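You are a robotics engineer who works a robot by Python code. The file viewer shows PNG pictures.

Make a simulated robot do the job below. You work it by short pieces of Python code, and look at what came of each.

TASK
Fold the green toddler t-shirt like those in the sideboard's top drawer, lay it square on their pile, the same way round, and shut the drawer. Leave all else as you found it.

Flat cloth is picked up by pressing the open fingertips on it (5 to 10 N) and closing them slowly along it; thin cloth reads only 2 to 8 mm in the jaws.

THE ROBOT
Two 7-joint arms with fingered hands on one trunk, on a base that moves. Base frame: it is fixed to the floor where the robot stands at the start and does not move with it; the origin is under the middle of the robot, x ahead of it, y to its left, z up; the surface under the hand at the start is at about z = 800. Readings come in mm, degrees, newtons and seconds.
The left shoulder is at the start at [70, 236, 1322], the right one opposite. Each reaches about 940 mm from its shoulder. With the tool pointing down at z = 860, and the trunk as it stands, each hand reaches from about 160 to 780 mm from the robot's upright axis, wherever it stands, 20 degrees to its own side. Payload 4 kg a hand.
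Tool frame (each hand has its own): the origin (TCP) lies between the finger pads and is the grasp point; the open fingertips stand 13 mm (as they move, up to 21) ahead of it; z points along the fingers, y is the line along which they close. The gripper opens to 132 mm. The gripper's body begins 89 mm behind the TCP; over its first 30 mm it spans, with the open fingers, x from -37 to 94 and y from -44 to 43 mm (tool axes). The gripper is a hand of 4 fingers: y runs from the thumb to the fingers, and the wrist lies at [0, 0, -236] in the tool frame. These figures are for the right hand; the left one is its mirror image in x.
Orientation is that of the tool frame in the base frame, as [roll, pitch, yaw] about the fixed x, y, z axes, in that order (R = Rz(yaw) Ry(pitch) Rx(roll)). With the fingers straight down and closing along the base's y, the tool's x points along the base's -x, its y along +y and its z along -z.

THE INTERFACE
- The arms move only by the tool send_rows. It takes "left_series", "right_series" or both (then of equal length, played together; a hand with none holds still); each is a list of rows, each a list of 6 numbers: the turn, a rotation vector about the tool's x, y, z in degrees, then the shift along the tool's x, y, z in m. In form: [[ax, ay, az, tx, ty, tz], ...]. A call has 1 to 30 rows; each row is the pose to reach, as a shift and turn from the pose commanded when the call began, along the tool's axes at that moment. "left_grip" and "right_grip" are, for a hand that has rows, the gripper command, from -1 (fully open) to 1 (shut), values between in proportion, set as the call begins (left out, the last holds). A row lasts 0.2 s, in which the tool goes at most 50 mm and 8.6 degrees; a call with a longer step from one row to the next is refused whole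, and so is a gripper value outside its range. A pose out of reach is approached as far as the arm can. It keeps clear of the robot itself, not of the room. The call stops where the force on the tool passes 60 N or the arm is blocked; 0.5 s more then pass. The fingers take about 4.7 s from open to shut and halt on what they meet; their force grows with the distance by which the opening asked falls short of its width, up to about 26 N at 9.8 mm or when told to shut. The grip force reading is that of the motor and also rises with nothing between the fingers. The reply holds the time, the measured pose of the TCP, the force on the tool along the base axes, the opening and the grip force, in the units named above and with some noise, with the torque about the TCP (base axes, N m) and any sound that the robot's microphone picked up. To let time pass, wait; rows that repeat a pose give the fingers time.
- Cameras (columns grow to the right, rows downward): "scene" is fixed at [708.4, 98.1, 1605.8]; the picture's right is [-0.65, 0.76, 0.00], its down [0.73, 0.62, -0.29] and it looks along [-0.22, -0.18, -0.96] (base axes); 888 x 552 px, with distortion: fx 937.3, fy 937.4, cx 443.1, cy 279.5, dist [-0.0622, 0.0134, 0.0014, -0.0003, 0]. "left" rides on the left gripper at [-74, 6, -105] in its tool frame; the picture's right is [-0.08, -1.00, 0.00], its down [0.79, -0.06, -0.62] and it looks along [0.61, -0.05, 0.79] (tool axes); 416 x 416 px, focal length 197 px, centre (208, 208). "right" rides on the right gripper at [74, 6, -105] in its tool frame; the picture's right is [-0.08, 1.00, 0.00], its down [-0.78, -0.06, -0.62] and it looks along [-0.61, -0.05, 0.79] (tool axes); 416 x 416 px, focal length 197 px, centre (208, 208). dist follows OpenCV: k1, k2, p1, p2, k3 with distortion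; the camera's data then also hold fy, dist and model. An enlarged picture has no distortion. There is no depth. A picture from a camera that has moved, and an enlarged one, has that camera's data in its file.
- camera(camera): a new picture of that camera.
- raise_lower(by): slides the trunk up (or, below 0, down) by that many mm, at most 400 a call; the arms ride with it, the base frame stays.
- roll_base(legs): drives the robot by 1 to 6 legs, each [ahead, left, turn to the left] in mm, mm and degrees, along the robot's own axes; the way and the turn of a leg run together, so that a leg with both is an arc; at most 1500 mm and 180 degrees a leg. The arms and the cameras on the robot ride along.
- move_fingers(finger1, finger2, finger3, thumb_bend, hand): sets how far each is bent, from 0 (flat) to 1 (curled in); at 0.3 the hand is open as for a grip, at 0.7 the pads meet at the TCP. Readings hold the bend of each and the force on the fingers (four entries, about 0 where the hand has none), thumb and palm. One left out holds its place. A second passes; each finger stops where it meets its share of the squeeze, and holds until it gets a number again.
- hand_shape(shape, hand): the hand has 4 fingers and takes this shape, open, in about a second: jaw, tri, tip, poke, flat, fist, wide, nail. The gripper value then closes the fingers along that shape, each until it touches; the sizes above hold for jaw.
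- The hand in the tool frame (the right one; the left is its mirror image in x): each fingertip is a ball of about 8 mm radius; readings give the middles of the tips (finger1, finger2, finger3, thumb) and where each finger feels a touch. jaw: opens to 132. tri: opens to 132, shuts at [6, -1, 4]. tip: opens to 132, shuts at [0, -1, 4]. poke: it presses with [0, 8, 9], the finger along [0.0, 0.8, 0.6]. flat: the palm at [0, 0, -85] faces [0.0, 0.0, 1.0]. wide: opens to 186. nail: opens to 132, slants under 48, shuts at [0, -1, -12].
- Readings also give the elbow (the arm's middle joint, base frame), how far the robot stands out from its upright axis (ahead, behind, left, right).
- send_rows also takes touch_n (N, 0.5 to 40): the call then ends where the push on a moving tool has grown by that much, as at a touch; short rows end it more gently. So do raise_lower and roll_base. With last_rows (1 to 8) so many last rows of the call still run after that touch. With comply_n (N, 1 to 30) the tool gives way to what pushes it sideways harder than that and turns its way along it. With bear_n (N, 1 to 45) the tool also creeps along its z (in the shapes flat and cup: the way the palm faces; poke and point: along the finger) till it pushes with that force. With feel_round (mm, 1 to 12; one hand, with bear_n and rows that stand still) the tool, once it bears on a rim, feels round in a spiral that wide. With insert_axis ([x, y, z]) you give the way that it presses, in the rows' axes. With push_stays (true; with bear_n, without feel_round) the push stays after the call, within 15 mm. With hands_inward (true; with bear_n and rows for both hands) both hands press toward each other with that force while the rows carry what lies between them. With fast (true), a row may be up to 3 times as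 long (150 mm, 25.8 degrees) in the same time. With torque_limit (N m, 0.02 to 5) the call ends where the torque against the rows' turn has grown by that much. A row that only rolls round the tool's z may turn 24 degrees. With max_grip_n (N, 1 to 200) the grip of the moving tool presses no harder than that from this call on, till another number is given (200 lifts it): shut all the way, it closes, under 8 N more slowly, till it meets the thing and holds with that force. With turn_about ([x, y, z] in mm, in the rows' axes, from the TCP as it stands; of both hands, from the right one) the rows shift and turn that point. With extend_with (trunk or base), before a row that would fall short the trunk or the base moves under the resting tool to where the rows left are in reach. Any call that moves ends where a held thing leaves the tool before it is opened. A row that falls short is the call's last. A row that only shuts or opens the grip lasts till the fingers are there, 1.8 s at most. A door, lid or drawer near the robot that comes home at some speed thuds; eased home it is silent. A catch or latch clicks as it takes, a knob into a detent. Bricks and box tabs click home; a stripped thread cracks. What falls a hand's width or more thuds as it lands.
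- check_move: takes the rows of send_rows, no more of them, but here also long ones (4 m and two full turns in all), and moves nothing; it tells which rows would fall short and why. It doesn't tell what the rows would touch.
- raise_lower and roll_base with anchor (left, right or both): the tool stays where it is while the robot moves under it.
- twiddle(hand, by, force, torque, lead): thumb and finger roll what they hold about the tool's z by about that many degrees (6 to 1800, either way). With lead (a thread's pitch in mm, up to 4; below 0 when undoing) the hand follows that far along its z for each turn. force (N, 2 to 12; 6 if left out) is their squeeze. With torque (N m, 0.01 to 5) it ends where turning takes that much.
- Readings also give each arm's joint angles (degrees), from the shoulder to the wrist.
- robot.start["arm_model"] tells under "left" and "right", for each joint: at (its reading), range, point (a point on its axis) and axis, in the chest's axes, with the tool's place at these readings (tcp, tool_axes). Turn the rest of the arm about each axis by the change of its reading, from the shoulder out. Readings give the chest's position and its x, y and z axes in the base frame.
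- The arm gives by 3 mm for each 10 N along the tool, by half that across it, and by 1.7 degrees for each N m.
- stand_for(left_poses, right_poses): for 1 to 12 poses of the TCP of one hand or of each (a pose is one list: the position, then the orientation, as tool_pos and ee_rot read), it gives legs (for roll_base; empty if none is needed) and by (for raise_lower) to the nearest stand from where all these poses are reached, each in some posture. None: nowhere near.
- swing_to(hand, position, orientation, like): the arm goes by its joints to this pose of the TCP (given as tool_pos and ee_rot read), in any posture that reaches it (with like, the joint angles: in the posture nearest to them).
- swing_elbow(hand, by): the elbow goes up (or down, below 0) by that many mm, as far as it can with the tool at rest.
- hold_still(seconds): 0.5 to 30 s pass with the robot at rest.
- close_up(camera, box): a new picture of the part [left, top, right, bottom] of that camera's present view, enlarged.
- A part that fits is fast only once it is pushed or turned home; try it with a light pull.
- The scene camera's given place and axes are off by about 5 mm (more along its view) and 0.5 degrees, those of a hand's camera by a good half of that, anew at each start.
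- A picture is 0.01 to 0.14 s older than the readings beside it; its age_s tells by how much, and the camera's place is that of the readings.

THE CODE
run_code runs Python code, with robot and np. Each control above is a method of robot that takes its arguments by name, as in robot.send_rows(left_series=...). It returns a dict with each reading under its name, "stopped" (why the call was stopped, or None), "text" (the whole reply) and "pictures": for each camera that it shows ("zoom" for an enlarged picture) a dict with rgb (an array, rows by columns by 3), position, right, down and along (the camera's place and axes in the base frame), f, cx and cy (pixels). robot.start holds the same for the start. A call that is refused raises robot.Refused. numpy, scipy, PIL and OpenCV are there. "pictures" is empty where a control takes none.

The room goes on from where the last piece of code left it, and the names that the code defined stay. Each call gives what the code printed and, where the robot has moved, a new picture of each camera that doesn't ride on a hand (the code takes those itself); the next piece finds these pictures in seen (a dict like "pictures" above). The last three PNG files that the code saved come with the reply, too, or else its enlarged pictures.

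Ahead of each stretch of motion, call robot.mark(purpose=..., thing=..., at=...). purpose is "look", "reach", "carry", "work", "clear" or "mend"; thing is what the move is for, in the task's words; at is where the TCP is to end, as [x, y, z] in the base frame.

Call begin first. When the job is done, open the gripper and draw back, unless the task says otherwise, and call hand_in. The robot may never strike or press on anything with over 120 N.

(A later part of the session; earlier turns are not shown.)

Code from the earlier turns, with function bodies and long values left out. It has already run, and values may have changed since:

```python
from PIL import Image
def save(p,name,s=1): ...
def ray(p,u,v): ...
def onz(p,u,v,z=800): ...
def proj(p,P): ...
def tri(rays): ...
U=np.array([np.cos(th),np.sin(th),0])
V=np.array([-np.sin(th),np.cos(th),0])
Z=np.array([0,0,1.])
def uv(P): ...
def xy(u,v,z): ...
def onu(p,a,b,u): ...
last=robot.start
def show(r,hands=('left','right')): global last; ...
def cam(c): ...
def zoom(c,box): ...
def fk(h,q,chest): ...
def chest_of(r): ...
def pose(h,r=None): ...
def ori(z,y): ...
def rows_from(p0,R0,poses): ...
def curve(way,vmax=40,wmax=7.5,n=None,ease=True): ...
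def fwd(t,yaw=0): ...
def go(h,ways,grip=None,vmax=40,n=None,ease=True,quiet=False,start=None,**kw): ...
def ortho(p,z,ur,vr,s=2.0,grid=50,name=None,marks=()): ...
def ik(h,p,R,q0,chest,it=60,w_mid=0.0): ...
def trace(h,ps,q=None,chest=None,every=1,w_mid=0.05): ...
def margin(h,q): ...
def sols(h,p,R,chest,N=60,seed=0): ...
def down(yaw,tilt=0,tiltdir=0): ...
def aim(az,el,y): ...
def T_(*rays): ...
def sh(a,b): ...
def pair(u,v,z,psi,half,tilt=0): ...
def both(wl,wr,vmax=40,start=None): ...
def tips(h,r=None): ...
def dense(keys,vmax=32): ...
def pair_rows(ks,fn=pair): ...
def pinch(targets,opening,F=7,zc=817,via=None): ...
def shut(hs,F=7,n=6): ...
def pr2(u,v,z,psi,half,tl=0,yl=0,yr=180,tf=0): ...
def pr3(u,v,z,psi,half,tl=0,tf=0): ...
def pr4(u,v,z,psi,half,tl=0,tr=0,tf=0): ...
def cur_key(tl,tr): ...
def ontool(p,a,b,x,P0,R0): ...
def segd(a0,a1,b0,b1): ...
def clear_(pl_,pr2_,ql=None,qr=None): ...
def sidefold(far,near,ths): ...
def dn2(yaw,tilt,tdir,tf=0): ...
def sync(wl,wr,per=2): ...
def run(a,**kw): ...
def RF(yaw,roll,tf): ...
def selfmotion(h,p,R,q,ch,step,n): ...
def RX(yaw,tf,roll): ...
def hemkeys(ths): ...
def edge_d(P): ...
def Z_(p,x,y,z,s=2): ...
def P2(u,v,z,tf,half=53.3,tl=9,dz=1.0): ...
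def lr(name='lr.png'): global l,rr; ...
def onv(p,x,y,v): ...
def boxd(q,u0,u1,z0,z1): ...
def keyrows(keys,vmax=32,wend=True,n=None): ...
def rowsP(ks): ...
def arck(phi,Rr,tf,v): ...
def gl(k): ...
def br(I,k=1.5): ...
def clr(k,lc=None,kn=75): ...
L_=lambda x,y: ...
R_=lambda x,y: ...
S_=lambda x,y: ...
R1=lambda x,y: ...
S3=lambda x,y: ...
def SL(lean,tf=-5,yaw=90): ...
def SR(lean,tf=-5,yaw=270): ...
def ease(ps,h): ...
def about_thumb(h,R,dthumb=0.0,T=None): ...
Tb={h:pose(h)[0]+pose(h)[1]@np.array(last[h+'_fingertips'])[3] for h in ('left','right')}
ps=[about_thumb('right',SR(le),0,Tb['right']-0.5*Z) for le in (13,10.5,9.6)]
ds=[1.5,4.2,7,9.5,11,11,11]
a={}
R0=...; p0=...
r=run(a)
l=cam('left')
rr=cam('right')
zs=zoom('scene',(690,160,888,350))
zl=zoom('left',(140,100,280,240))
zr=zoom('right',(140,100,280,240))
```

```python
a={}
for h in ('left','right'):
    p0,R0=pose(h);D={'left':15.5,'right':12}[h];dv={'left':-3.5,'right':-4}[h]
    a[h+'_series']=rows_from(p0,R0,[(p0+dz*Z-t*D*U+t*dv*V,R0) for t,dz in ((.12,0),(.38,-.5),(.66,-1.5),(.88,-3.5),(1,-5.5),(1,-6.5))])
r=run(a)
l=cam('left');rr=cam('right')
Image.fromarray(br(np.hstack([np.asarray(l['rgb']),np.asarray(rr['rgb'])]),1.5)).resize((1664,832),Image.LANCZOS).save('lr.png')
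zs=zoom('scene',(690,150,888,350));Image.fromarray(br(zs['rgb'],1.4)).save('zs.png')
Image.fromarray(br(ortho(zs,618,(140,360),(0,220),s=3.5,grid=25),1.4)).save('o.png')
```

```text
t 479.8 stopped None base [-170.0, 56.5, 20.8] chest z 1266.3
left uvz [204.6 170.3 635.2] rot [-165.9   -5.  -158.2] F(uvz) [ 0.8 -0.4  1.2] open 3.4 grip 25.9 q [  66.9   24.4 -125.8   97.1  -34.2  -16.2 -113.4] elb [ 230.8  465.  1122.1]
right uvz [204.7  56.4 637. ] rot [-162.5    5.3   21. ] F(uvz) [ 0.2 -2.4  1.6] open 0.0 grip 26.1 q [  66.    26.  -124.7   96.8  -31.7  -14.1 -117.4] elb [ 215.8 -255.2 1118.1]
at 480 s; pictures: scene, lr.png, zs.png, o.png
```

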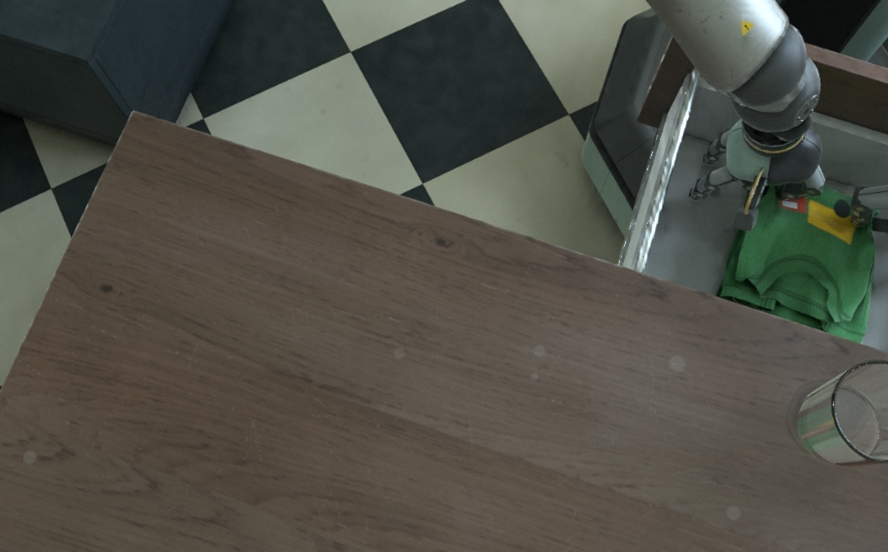

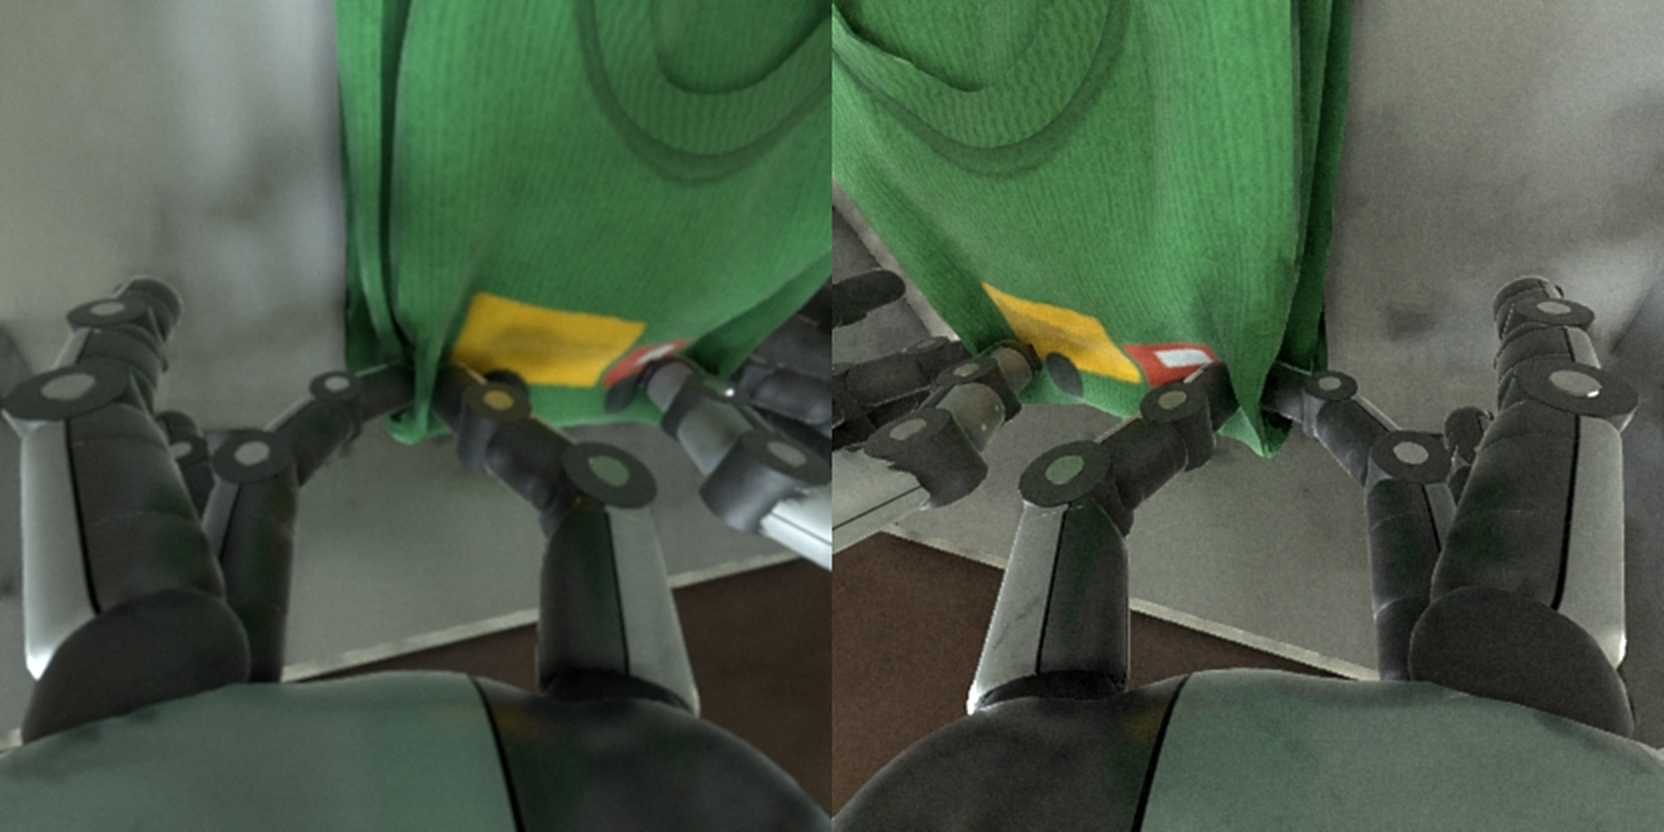

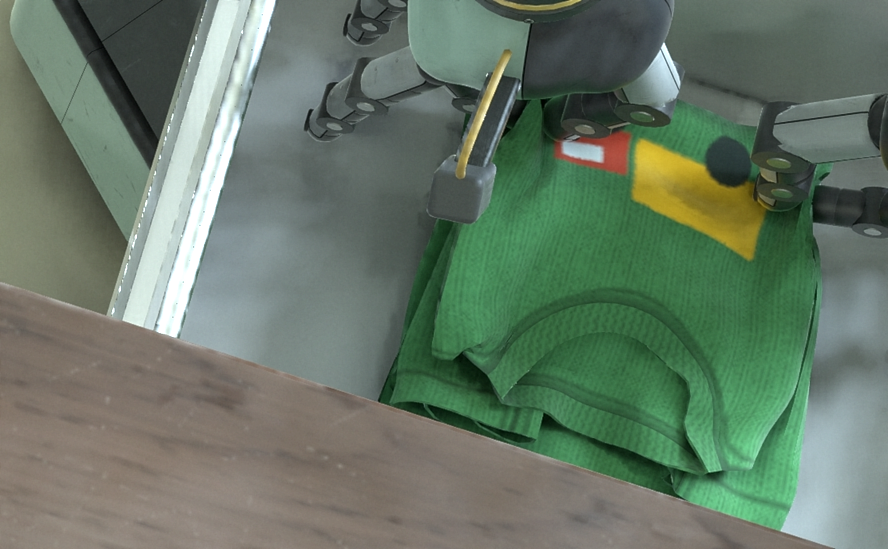

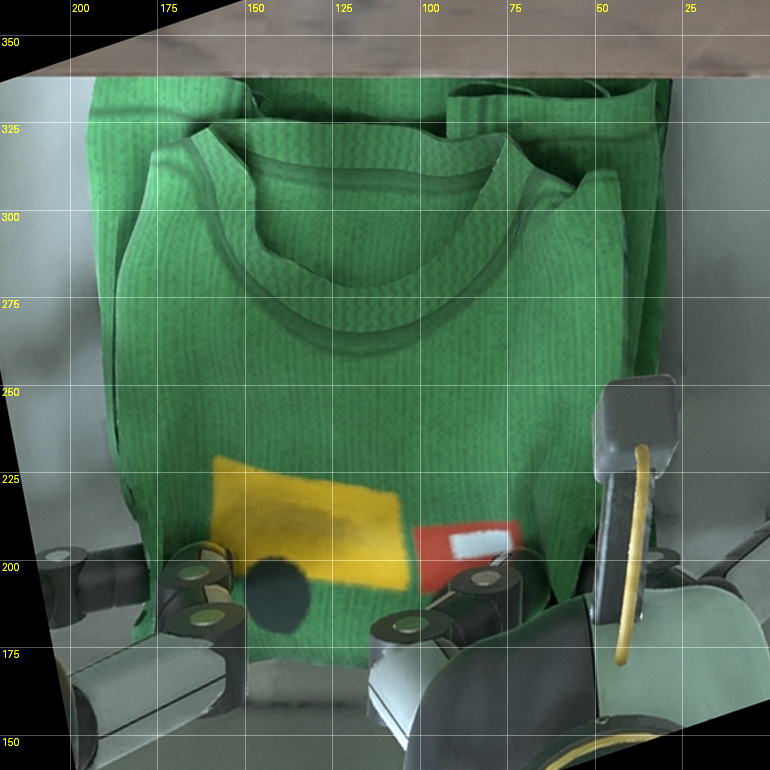

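```python
robot.mark(purpose='clear',thing='green t-shirt on the pile',at=[float(x) for x in xy(235,178,800)])
L=[(204.6,171.5,635.5,14),(204.6,174.5,636,14),(204.6,178.5,636.5,14),(204.6,182.5,637.5,14),(205,185.5,640,14),(206,186.5,647,14),(208,185,662,14),(213,181,686,14),(220,178,716,14),(227,178,748,14),(232,179,775,14),(234.5,180,793,14),(235,180,800,14)]
Rt=[(204.7,55,637,17.5),(204.7,52.5,637.5,17),(204.7,50,638,16.5),(204.7,48.5,638.5,16),(205,48,641,15.5),(206,49,648,15),(208,52,663,15),(213,57,687,15),(220,58,717,15),(227,56,749,15),(232,52,776,15),(234.5,49,793,15),(235,48,800,15)]
a=dict(left_series=rows_from(*pose('left'),[(xy(u,v,z),SL(le)) for u,v,z,le in L]),right_series=rows_from(*pose('right'),[(xy(u,v,z),SR(le)) for u,v,z,le in Rt]))
c=robot.check_move(**a)['text'];print(c[:40])
if c.startswith('every'):
    r=run(a,left_grip=1-20/66,right_grip=1-18/66)
    l=cam('left');rr=cam('right')
    Image.fromarray(br(np.hstack([np.asarray(l['rgb']),np.asarray(rr['rgb'])]),1.4)).resize((1664,832),Image.LANCZOS).save('lr.png')
    zs=zoom('scene',(690,150,888,350));Image.fromarray(br(zs['rgb'],1.3)).save('zs.png')
    Image.fromarray(br(ortho(zs,618,(140,360),(0,220),s=3.5,grid=25),1.3)).save('o.png')
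```

```text
every row is in reach
left fingertips at
t 482.8 stopped None base [-170.1, 56.5, 20.8] chest z 1266.7
left uvz [235.2 180.2 799.8] rot [-166.    -5.1 -158.6] F(uvz) [ 0.1 -0.4 -0.1] open 20.6 grip 0.1 q [  86.3   32.5 -118.7  117.4  -50.1   -9.5  -99.9] elb [ 244.2  507.9 1231.9]
right uvz [234.7  47.3 800. ] rot [-164.7    4.7   21.4] F(uvz) [-0.2 -2.   0.4] open 20.4 grip 0.0 q [  85.1   32.3 -117.4  116.9  -49.8   -9.7 -101.8] elb [ 234.1 -288.2 1226. ]
at 483 s; pictures: scene, lr.png, zs.png, o.png
```

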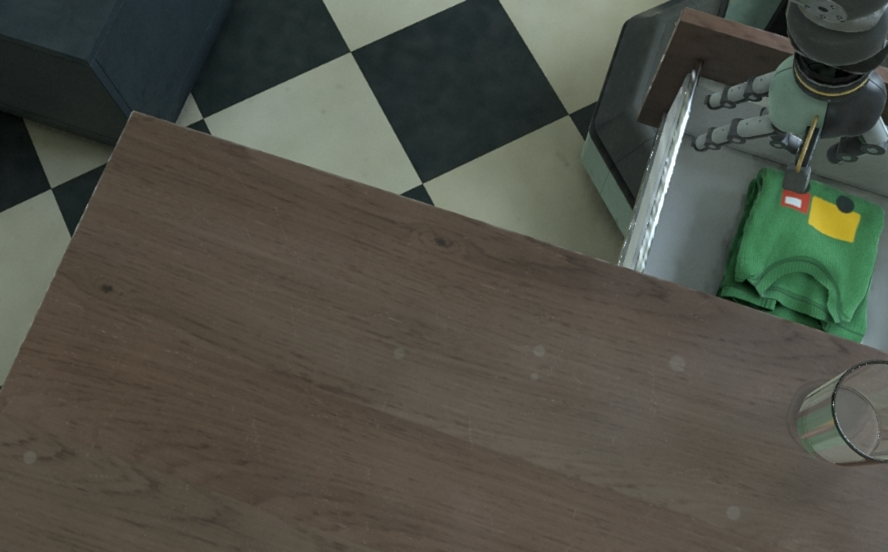

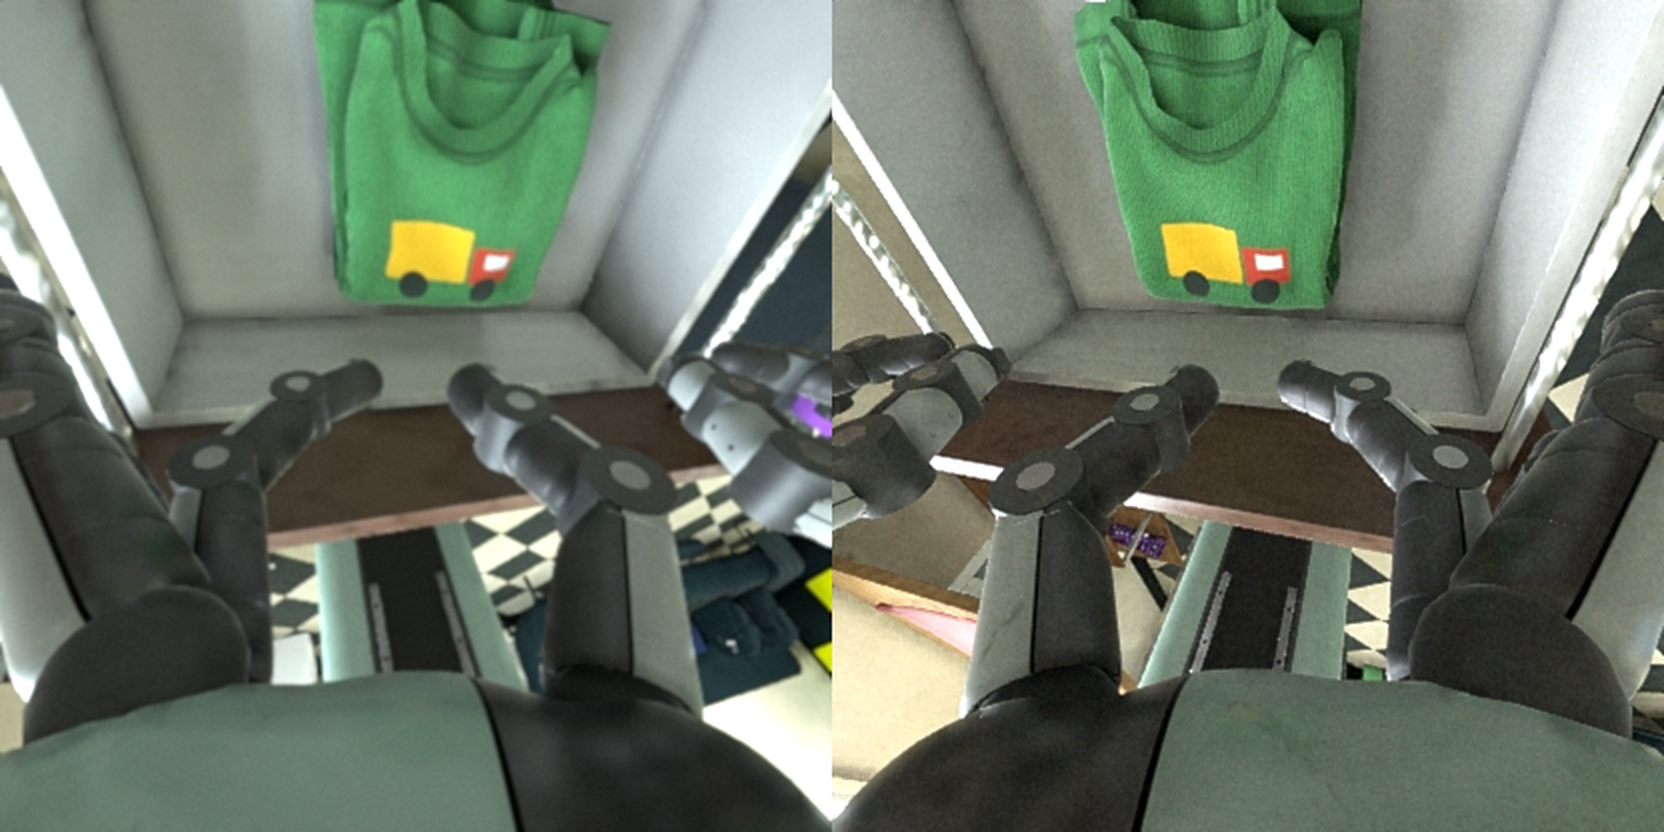

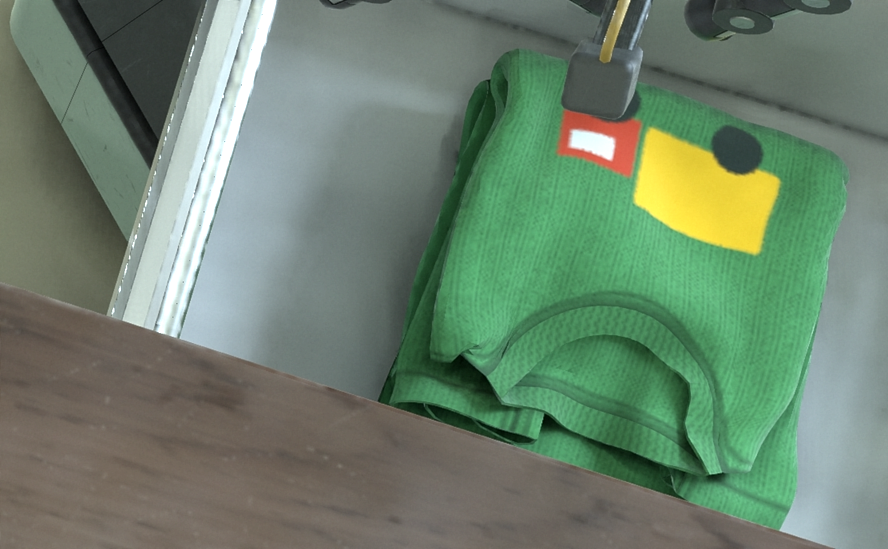

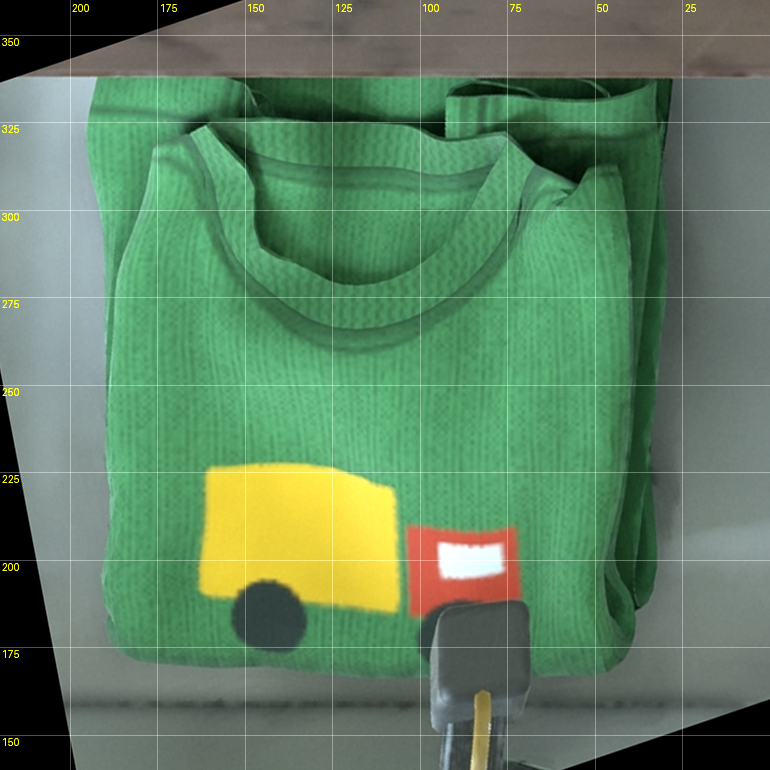

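```python
zl=zoom('left',(140,0,320,180));zr=zoom('right',(105,0,285,180))
A_=ortho(zl,622,(140,370),(0,220),s=3,grid=25);B_=ortho(zr,622,(140,370),(0,220),s=3,grid=25)
Image.fromarray(br(np.hstack([np.asarray(A_),np.asarray(B_)]),1.3)).save('o.png')
Lq=lambda x,y: ray(l,x/2,y/2)
Rq=lambda x,y: ray(rr,(x-832)/2,y/2)
S_=lambda x,y: ray(zs,x,y)
print('yellow back-left',T_(Lq(392,221),Rq(1162,223),S_(759,254)))
print('yellow back-right',T_(Lq(474,231),Rq(1237,232),S_(635,204)))
print('yellow front-right',T_(Lq(468,284),Rq(1242,282),S_(650,127)))
print('collar front',T_(Lq(470,163),Rq(1200,163),S_(622,293)))
print('fold left',T_(Lq(347,298),Rq(1152,296),S_(841,162)))
print('fold right',T_(Lq(528,302),Rq(1324,307),S_(508,52)))
print('right shoulder',T_(Lq(569,36),Rq(1338,31),S_(433,358)))
print('left shoulder',T_(Lq(370,22),Rq(1082,42),S_(750,470)))
print('hem right corner',T_(Lq(611,24),S_(392,402)))
```

```text
yellow back-left (array([235.7, 155.8, 631.6]), array([0.6, 2.8, 3. ]))
yellow back-right (array([232.1, 101.2, 636.9]), array([0.8, 2.3, 2.6]))
yellow front-right (array([198.3,  99.8, 639.9]), array([0.9, 2.5, 1.8]))
collar front (array([271.7, 111.5, 639.5]), array([1.6, 4.9, 6.1]))
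fold left (array([177.7, 184.6, 620.5]), array([0.6, 0.6, 1.2]))
fold right (array([178.2,  41.1, 631. ]), array([0.8, 1.2, 0.7]))
right shoulder (array([321.6,  47. , 611.4]), array([12.2,  5.2, 10.8]))
left shoulder (array([326.9, 171.5, 639.1]), array([3.1, 4.2, 2.7]))
hem right corner (array([337.2,  34.3, 617.8]), array([1.2, 1.2]))
at 483 s; pictures: o.png
```

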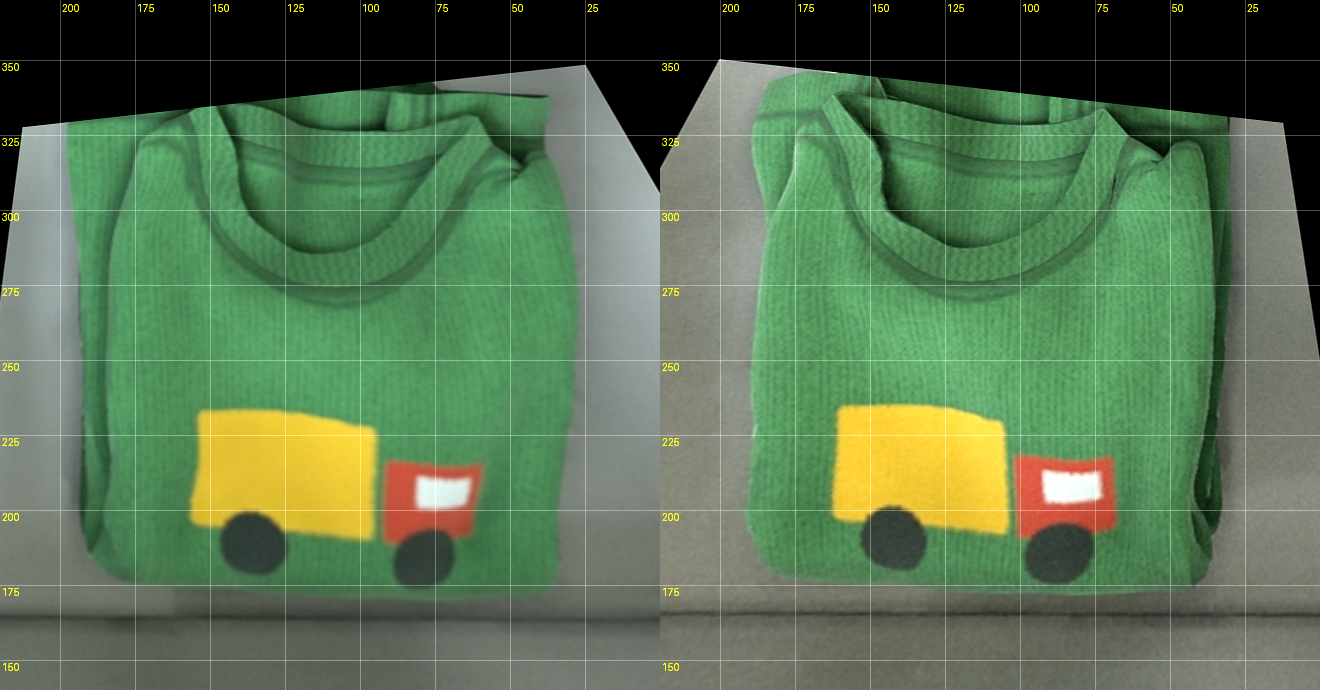

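```python
def RP(tf,yaw=245,lean=0): return dn2(yaw,lean,90,tf)
locS=np.array([[23,80,3],[0,8.5,5],[-23,80,3],[0,-9.7,4]])
wr=[(xy(185,35,822),RP(5,264,12)),(xy(115,15,826),RP(18,256,7)),(xy(68,3,790),RP(31,249,2)),(xy(60,0,735),RP(40)),(xy(78,0,700),RP(43))]
wl=[(xy(225,215,835),dn2(90,12,270,-2)),(xy(205,290,885),dn2(90,8,270,5)),(xy(190,330,910),dn2(90,5,270,10))]
a=both(wl,wr,vmax=30);n=len(a['left_series'])
pl=curve([pose('left')]+wl,vmax=30,n=n);pr_=curve([pose('right')]+wr,vmax=30,n=n)
pts=np.array([[23,103,-12],[-23,103,-12],[23,80,3],[-23,80,3],[0,18,5],[0,-18,4],[0,-62,-45],[0,55,-45],[40,0,-89],[-50,0,-110],[86,6,-105]])
for p,R in pr_:
    W=[uv(w) for w in p+pts@R.T]
    print(uv(p).round(),'panel clearance',round(min(boxd(w,104,128,540,777) for w in W)-8))
q=trace('right',pr_,every=3)
print(robot.check_move(**a)['text'][:400])
push=[(xy(78+t*318,0,700-10*t),RP(43+15*t)) for t in np.linspace(0,1,7)]
trace('right',push,q=q)
for p,R in (push[0],push[-1]):
    print([uv(w).round().tolist() for w in p+pts@R.T])
```

```text
[226.  45. 805.] panel clearance 65
[208.  41. 815.] panel clearance 47
[182.  34. 822.] panel clearance 26
[155.  27. 825.] panel clearance 17
[128.  19. 826.] panel clearance 20
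[103.  12. 823.] panel clearance 27
[ 78.   6. 805.] panel clearance 24
[ 66.   2. 783.] panel clearance 23
[ 61.   0. 754.] panel clearance 27
[ 61.  -0. 727.] panel clearance 26
[ 71.  -0. 708.] panel clearance 16
[ 78.   0. 700.] panel clearance 10
1 [226.2  45.4 805.2] [  80.2   34.8 -110.7  118.7  -55.6  -13.9 -101.4] 0.0 0.0 elb [ 222.3 -299.3 1204.9] d 402
4 [155.2  26.6 824.6] [  77.6   31.  -113.3  138.7  -68.6  -41.8  -70.8] 0.0 0.0 elb [ 229.6 -279.3 1187.8] d 301
7 [ 77.8   5.7 805.2] [  74.9  -23.  -147.   142.5  -84.   -42.8   50.7] 85.1 41.0 elb [ 226.1   26.2 1160.2] d 281
10 [ 61.2  -0.  726.9] [  52.5  -23.  -147.   114.8  -84.   -35.    56.6] 145.7 62.4 elb [ 163.2   27.  1055.7] d 406
12 [ 78.   0. 700.] [  50.3  -23.  -147.   107.3  -84.   -43.2   51.1] 141.7 60.1 elb [ 154.7   27.1 1046.8] d 437
left hand would fall short: row 10, 11, 12 (row 10: joint 4 at its end (1 is at the shoulder); short by 13.0 mm and 2.0 degrees; the last pose is in reach with the trunk moved by 50.0 mm; with extend_with the robot looks for a place from which the rows are in reach)
right hand would fall short: row 6, 7, 8, 9, 10, 11, 12 (row 6: joint 4, 5 at its end (1 is at the shoulder); short by 25.0 mm and 6.
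1 [ 78.   0. 700.] [  50.3  -23.  -147.   107.3  -84.   -43.2   51.1] 141.7 60.1 elb [ 154.7   27.1 1046.8] d 437
2 [131.    0.  698.3] [  56.2  -23.  -147.   107.2  -84.   -50.6   44.3] 130.5 51.9 elb [ 176.4   26.8 1071.3] d 437
3 [184.   -0.  696.7] [  60.9  -23.  -147.   106.   -84.   -58.1   35.1] 135.3 42.4 elb [ 191.4   26.6 1091.7] d 442
4 [237.   0. 695.] [  57.    11.4 -134.2  104.3  -72.4  -93.7  -39.8] 0.0 0.0 elb [ 205.8 -171.7 1061.2] d 457
5 [290.   -0.  693.3] [  67.1    3.  -146.3  100.7  -58.   -84.3  -41. ] 0.0 0.0 elb [ 239.  -126.2 1107.7] d 480
6 [343.    0.  691.7] [  73.1    1.  -147.    97.3  -35.3  -78.8  -56.5] 48.7 6.2 elb [ 253.9 -114.5 1141. ] d 506
7 [396.  -0. 690.] [  74.5    4.2 -147.    92.    -9.8  -74.8  -80.6] 67.5 8.4 elb [ 256.6 -133.9 1148.7] d 535
[[53.0, -103.0, 693.0], [23.0, -84.0, 665.0], [71.0, -82.0, 689.0], [40.0, -63.0, 661.0], [76.0, -16.0, 691.0], [86.0, 16.0, 702.0], [66.0, 56.0, 751.0], [30.0, -50.0, 717.0], [44.0, -17.0, 790.0], [-30.0, 21.0, 750.0], [62.0, -42.0, 828.0]]
[[374.0, -103.0, 677.0], [352.0, -84.0, 642.0], [392.0, -82.0, 677.0], [370.0, -63.0, 642.0], [396.0, -16.0, 681.0], [403.0, 16.0, 694.0], [372.0, 56.0, 736.0], [346.0, -50.0, 694.0], [340.0, -17.0, 768.0], [279.0, 21.0, 710.0], [347.0, -42.0, 810.0]]
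at 483 s; pictures: scene
```

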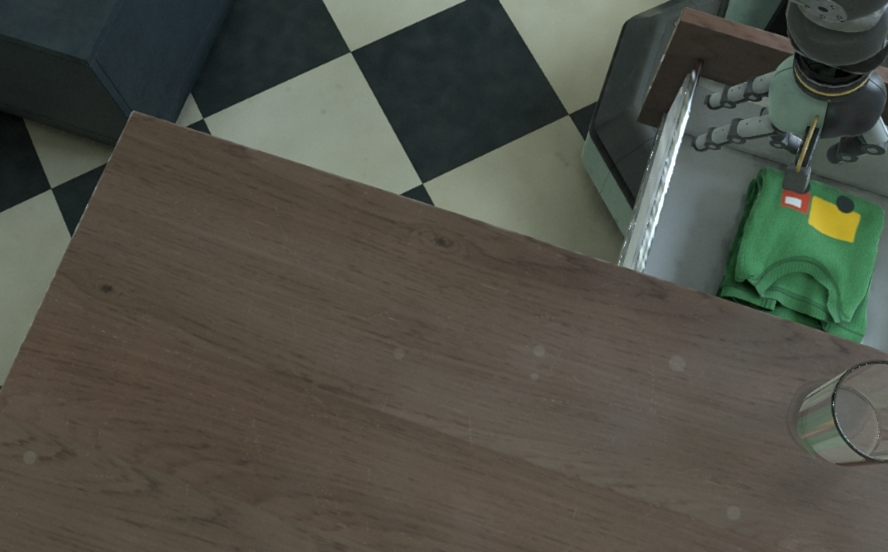

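```python
def test(back,tf0,tf1,v0,yaw,z1=695):
    c0,cR=chest_of(last);ch=(c0-back*U,cR)
    p0,R0=pose('right');start=(xy(235-back,47,828),R0)
    way=[(xy(min(70,235-back)+0,(47+v0)/2,812),RP(tf0*.45,(270+yaw)/2,8)),(xy(60,v0,750),RP(tf0*.85,yaw)),(xy(78,v0,708),RP(tf0,yaw))]
    ps=curve([start]+way,vmax=30)+[(xy(78+t*318,v0,708+(z1-708)*t),RP(tf0+(tf1-tf0)*t,yaw)) for t in np.linspace(0,1,12)]
    q=last['right_joint angles'];worst=0;mm=1e9;dm=[]
    for p,R in ps:
        q,e,a_,pts_=ik('right',p,R,q,ch,30,0.1);worst=max(worst,e,a_);mm=min(mm,margin('right',q).min());dm.append(np.linalg.norm(pts_[5]-pts_[1]))
    return round(worst,1),round(mm),round(min(dm)),round(max(dm)),q.round()
for back in (100,140,180):
    for tf0,tf1 in ((28,48),(35,52)):
        for v0,yaw in ((20,245),(50,245),(50,230)):
            print(back,tf0,tf1,v0,yaw,test(back,tf0,tf1,v0,yaw))
```

```text
100 28 48 20 245 (np.float64(0.0), 3, 320, 587, array([  61.,   21., -117.,   78.,   -4.,  -53., -127.]))
100 28 48 50 245 (np.float64(0.0), 2, 326, 595, array([  61.,   17., -116.,   76.,   -7.,  -54., -125.]))
100 28 48 50 230 (np.float64(0.0), 2, 327, 595, array([  57.,   19., -111.,   76.,   -3.,  -55., -118.]))
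100 35 52 20 245 (np.float64(15.7), 0, 316, 589, array([  61.,   20., -121.,   78.,    5.,  -55., -130.]))
100 35 52 50 245 (np.float64(12.8), 0, 323, 597, array([  61.,   16., -121.,   75.,    1.,  -57., -127.]))
100 35 52 50 230 (np.float64(12.8), 0, 321, 597, array([  57.,   18., -115.,   75.,    6.,  -56., -121.]))
140 28 48 20 245 (np.float64(0.0), 8, 345, 615, array([  61.,   18., -114.,   70.,   -6.,  -47., -128.]))
140 28 48 50 245 (np.float64(0.0), 7, 351, 622, array([  61.,   14., -114.,   67.,   -9.,  -48., -126.]))
140 28 48 50 230 (np.float64(0.0), 7, 351, 622, array([  57.,   16., -108.,   67.,   -6.,  -49., -119.]))
140 35 52 20 245 (np.float64(0.0), 1, 338, 616, array([  61.,   18., -118.,   70.,    1.,  -49., -130.]))
140 35 52 50 245 (np.float64(0.0), 0, 346, 623, array([  60.,   14., -118.,   67.,   -1.,  -50., -128.]))
140 35 52 50 230 (np.float64(0.0), 0, 345, 623, array([  57.,   15., -112.,   67.,    2.,  -50., -121.]))
180 28 48 20 245 (np.float64(0.0), 13, 362, 643, array([  61.,   14., -112.,   60.,   -8.,  -41., -128.]))
180 28 48 50 245 (np.float64(0.0), 12, 368, 651, array([  61.,   10., -112.,   57.,  -10.,  -41., -127.]))
180 28 48 50 230 (np.float64(0.0), 11, 369, 651, array([  57.,   12., -106.,   57.,   -8.,  -42., -119.]))
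180 35 52 20 245 (np.float64(0.0), 10, 356, 644, array([  60.,   14., -115.,   60.,   -2.,  -43., -130.]))
180 35 52 50 245 (np.float64(0.0), 7, 363, 651, array([  60.,   10., -115.,   57.,   -4.,  -44., -128.]))
180 35 52 50 230 (np.float64(0.0), 7, 361, 651, array([  57.,   11., -109.,   57.,   -1.,  -44., -121.]))
at 483 s; pictures: none, as the robot has not moved
```

```python
A_=ortho(l,0,(-2000,0),(-900,1100),s=0.4,grid=200);B_=ortho(rr,0,(-2000,0),(-900,1100),s=0.4,grid=200)
Image.fromarray(br(np.hstack([np.asarray(A_),np.asarray(B_)]),1.2)).save('o.png')
zl=zoom('left',(120,220,416,400));zr=zoom('right',(0,220,300,400))
Image.fromarray(br(np.hstack([np.asarray(zl['rgb']),np.asarray(zr['rgb'])]),1.2)).resize((1664,832),Image.LANCZOS).save('lr.png')
```

```text
at 483 s; pictures: o.png, lr.png
```

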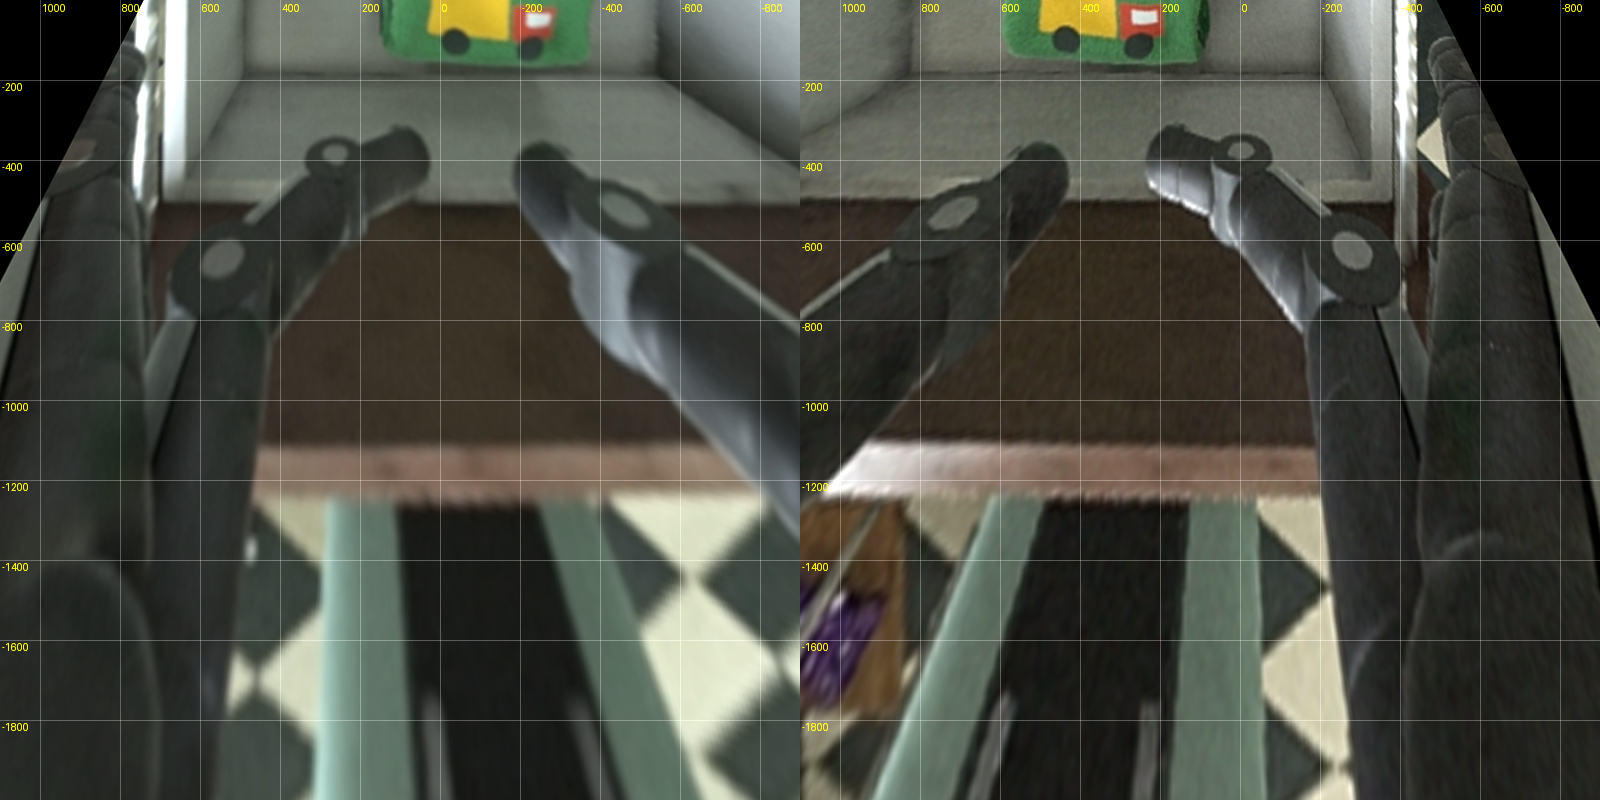

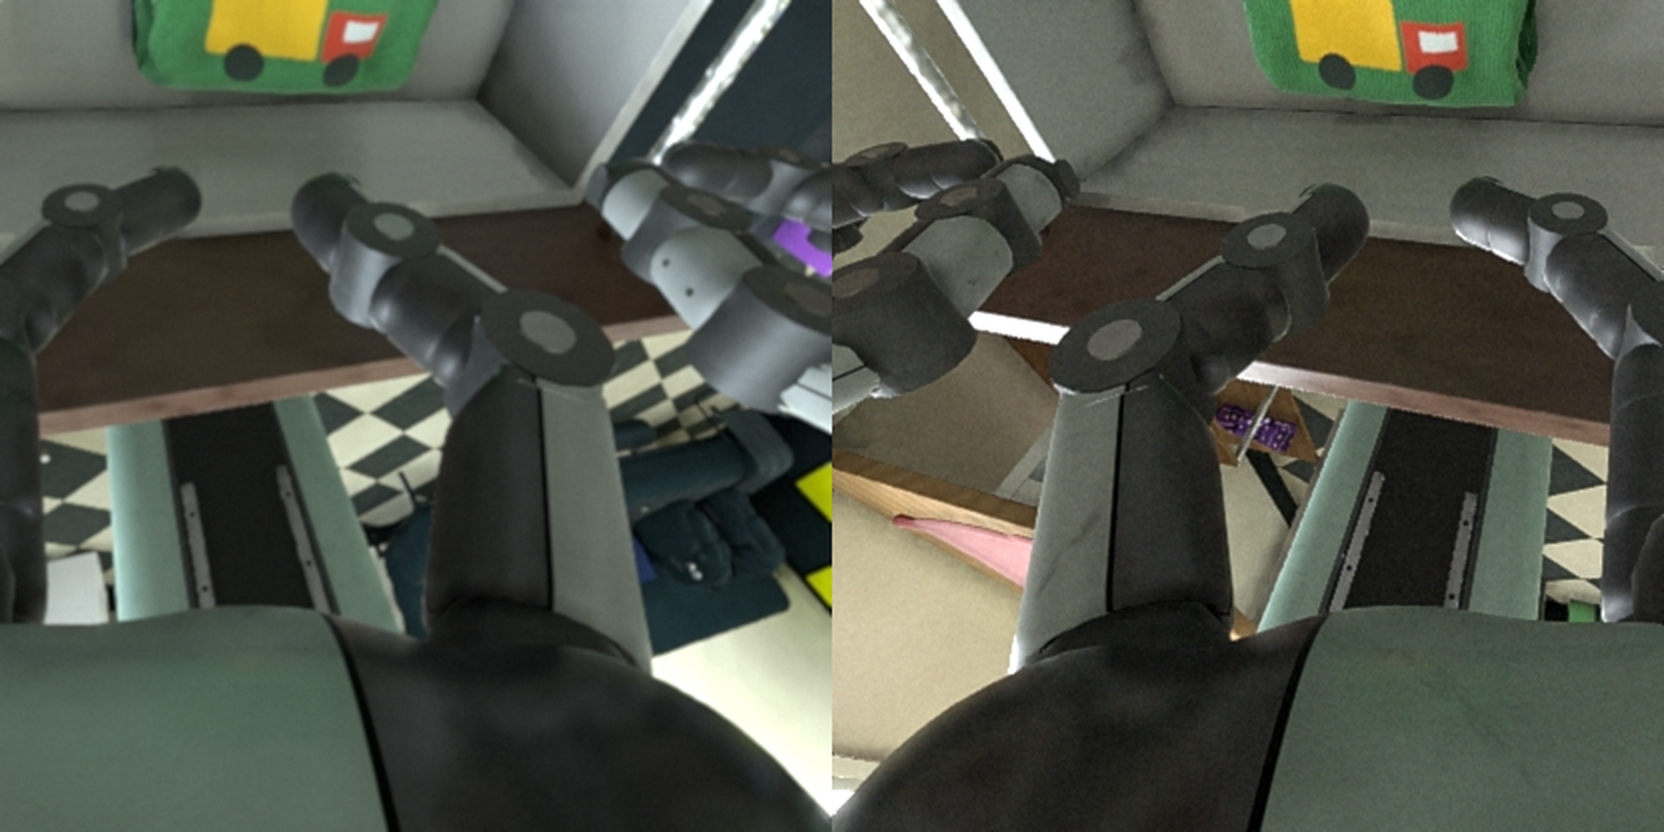

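```python
robot.mark(purpose='reach',thing='top drawer front',at=[float(x) for x in xy(82,25,708)])
wl=[(xy(240,215,838),dn2(90,11,270,-2)),(xy(250,270,865),dn2(90,6,270,4))]
wr=[(xy(231,40,818),RP(1,266,12)),(xy(222,32,826),RP(8,262,9))]
a=both(wl,wr,vmax=30);c=robot.check_move(**a)['text'];print(len(a['left_series']),c[:40])
assert c.startswith('every')
r=run(a,left_grip=-1)
assert r['stopped'] is None
r=robot.roll_base(legs=[[-160,0,0]]);show(r);print(uv(np.r_[r['robot x, y, heading'][:2],0]))
assert r['stopped'] is None
way=[(xy(56,27,785),RP(19,256,4)),(xy(62,25,740),RP(28,252)),(xy(80,25,710),RP(31,252))]
ps=curve([pose('right')]+way,vmax=28)
for p,R in ps:
    W=[uv(w) for w in p+pts@R.T]
    print(uv(p).round(),'panel clearance',round(min(boxd(w,104,128,540,777) for w in W)-8))
a=dict(right_series=rows_from(*pose('right'),ps));c=robot.check_move(**a)['text'];print(c[:200])
if c.startswith('every') and min(min(boxd(uv(w),104,128,540,777) for w in p+pts@R.T) for p,R in ps)>13:
    r=run(a)
lr()
```

```text
6 every row is in reach
left fingertips at
t 484.4 stopped None base [-170.0, 56.5, 20.8] chest z 1263.3
left uvz [250.  270.2 864.6] rot [-173.7    3.8 -158.7] F(uvz) [ 0.  -0.5  0. ] open 104.6 grip 0.1 q [  99.3   42.8 -120.9  130.9  -59.9  -13.6  -96.9] elb [ 210.4  560.9 1292. ]
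right uvz [222.5  32.6 826.5] rot [-169.9   -6.7   13.8] F(uvz) [ 0.4 -1.  -0.4] open 20.4 grip 0.1 q [  88.8   29.5 -117.9  129.6  -58.7  -27.3  -80.6] elb [ 243.2 -272.5 1242. ]
t 486.6 stopped None base [-317.0, 3.4, 20.8] chest z 1263.3
left uvz [ 92.9 272.3 864.6] rot [-173.9    4.1 -158.8] F(uvz) [ 0.1 -0.4  0.1] open 131.3 grip 0.2 q [  99.3   42.7 -120.9  131.1  -60.   -14.2  -96.7] elb [  54.3  563.  1292. ]
right uvz [ 64.7  33.8 826.2] rot [-170.    -6.7   13.8] F(uvz) [ 0.2 -0.8 -0.7] open 20.4 grip 0.1 q [  88.8   29.5 -118.   129.6  -58.7  -27.3  -80.7] elb [  85.5 -271.9 1241.9]
[-293.9  118.8    0. ]
[ 62.  32. 819.] panel clearance 34
[ 58.  29. 804.] panel clearance 32
[ 56.  27. 782.] panel clearance 35
[ 59.  26. 757.] panel clearance 31
[ 64.  25. 733.] panel clearance 25
[ 74.  25. 717.] panel clearance 15
[ 80.  25. 710.] panel clearance 9
every row is in reach
right fingertips at the last pose, as now bent (base frame): [[90.0, -50.0, 716.0], [70.0, 35.0, 703.0], [51.0, -50.0, 692.0], [65.0, 71.0, 710.0]]
t 488.5 stopped None base [-317.0, 3.5, 20.8] chest z 1263.4
right uvz [ 80.8  24.9 709.4] rot [-169.6  -29.5    0.9] F(uvz) [ 1.   0.6 -2. ] open 20.4 grip 0.0 q [  70.6   13.1 -130.8  114.   -61.   -65.7  -61.1] elb [  89.  -180.8 1129.9]
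at 488 s; pictures: scene, lr.png
```

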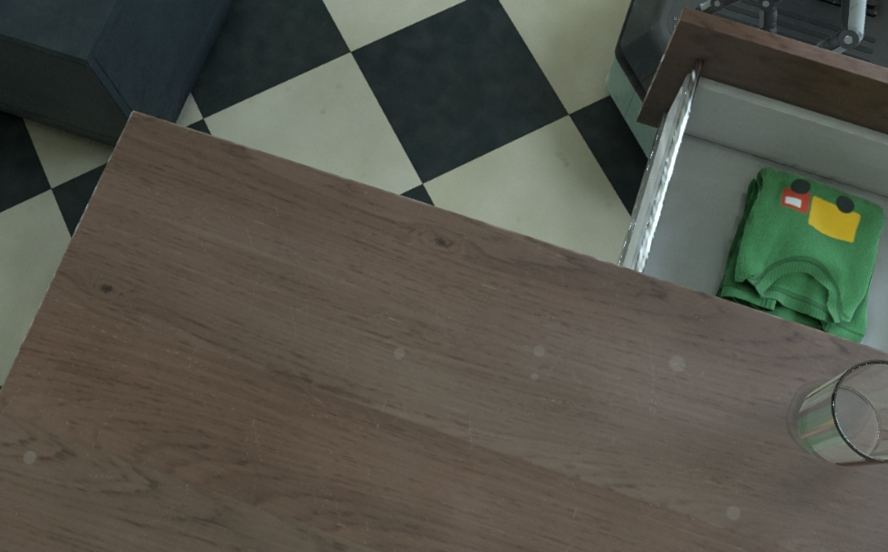

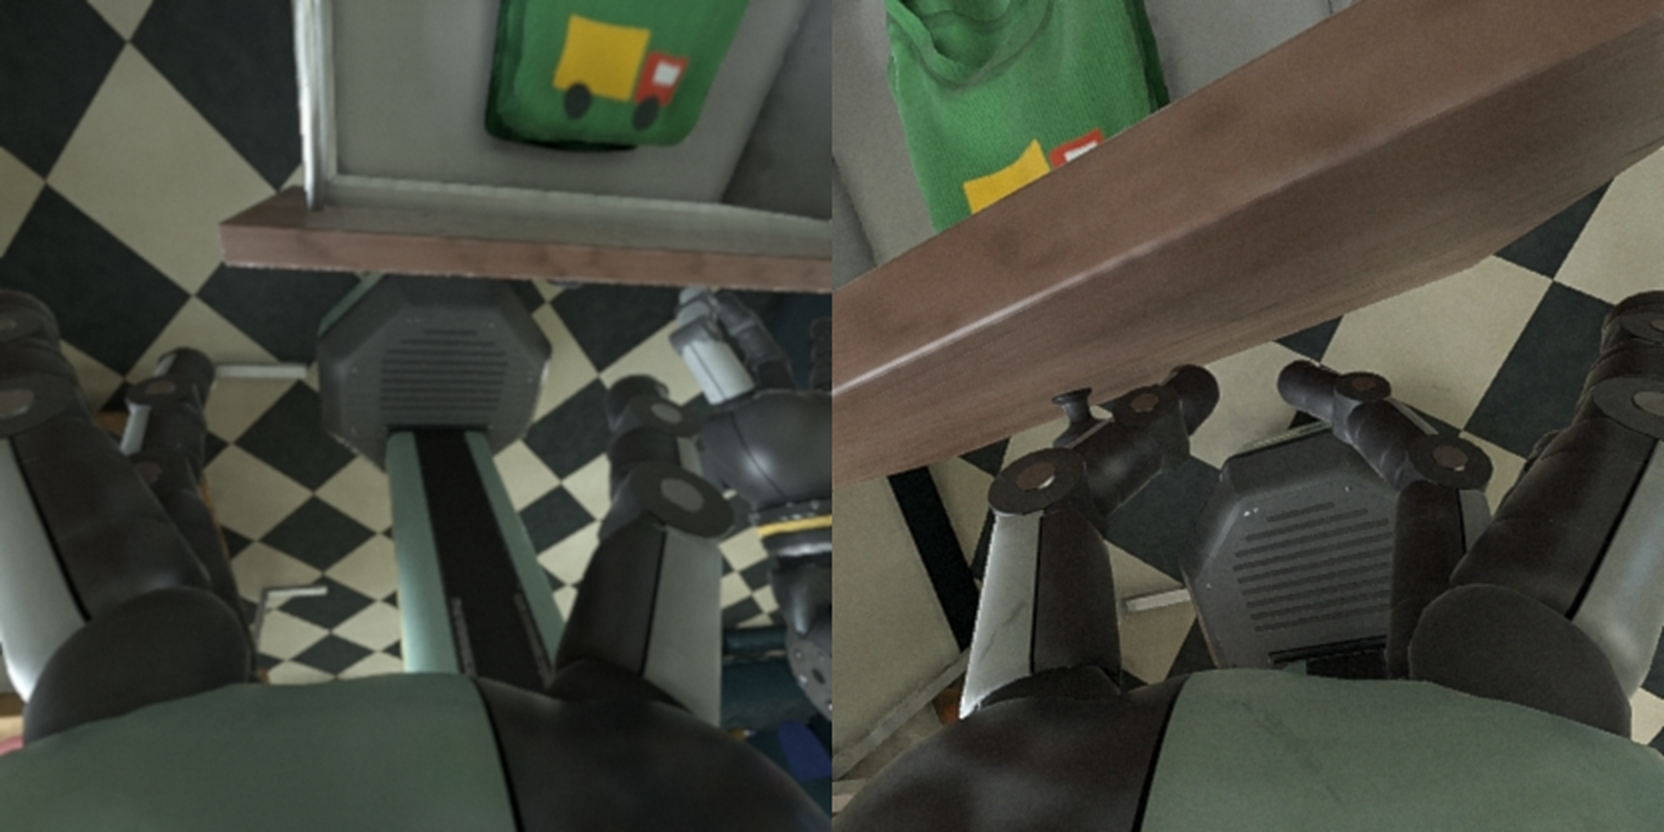

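```python
zl=zoom('left',(80,130,200,250));zr=zoom('right',(110,250,230,370))
Image.fromarray(br(np.hstack([np.asarray(zl['rgb']),np.asarray(zr['rgb'])]),1.4)).resize((1664,832),Image.LANCZOS).save('lr.png')
A_=ortho(l,20,(-1600,200),(-300,1100),s=0.5,grid=100);Image.fromarray(br(A_,1.3)).save('o.png')
print([uv(onz(l,x/2,y/2,20)).round() for x,y in ((308,370),(215,368),(325,590),(265,593))])
print([uv(onz(rr,(x-832)/2,y/2,20)).round() for x,y in ((1188,595),(1125,603))])
print(last['stands out'])
```

```text
[array([-339.,  437.,   20.]), array([-335.,  669.,   20.]), array([-1338.,   455.,    20.]), array([-1332.,   687.,    20.])]
[array([-346.,  473.,   20.]), array([-332.,  643.,   20.])]
[480.0, 290.0, 530.0, 360.0]
at 488 s; pictures: lr.png, o.png
```

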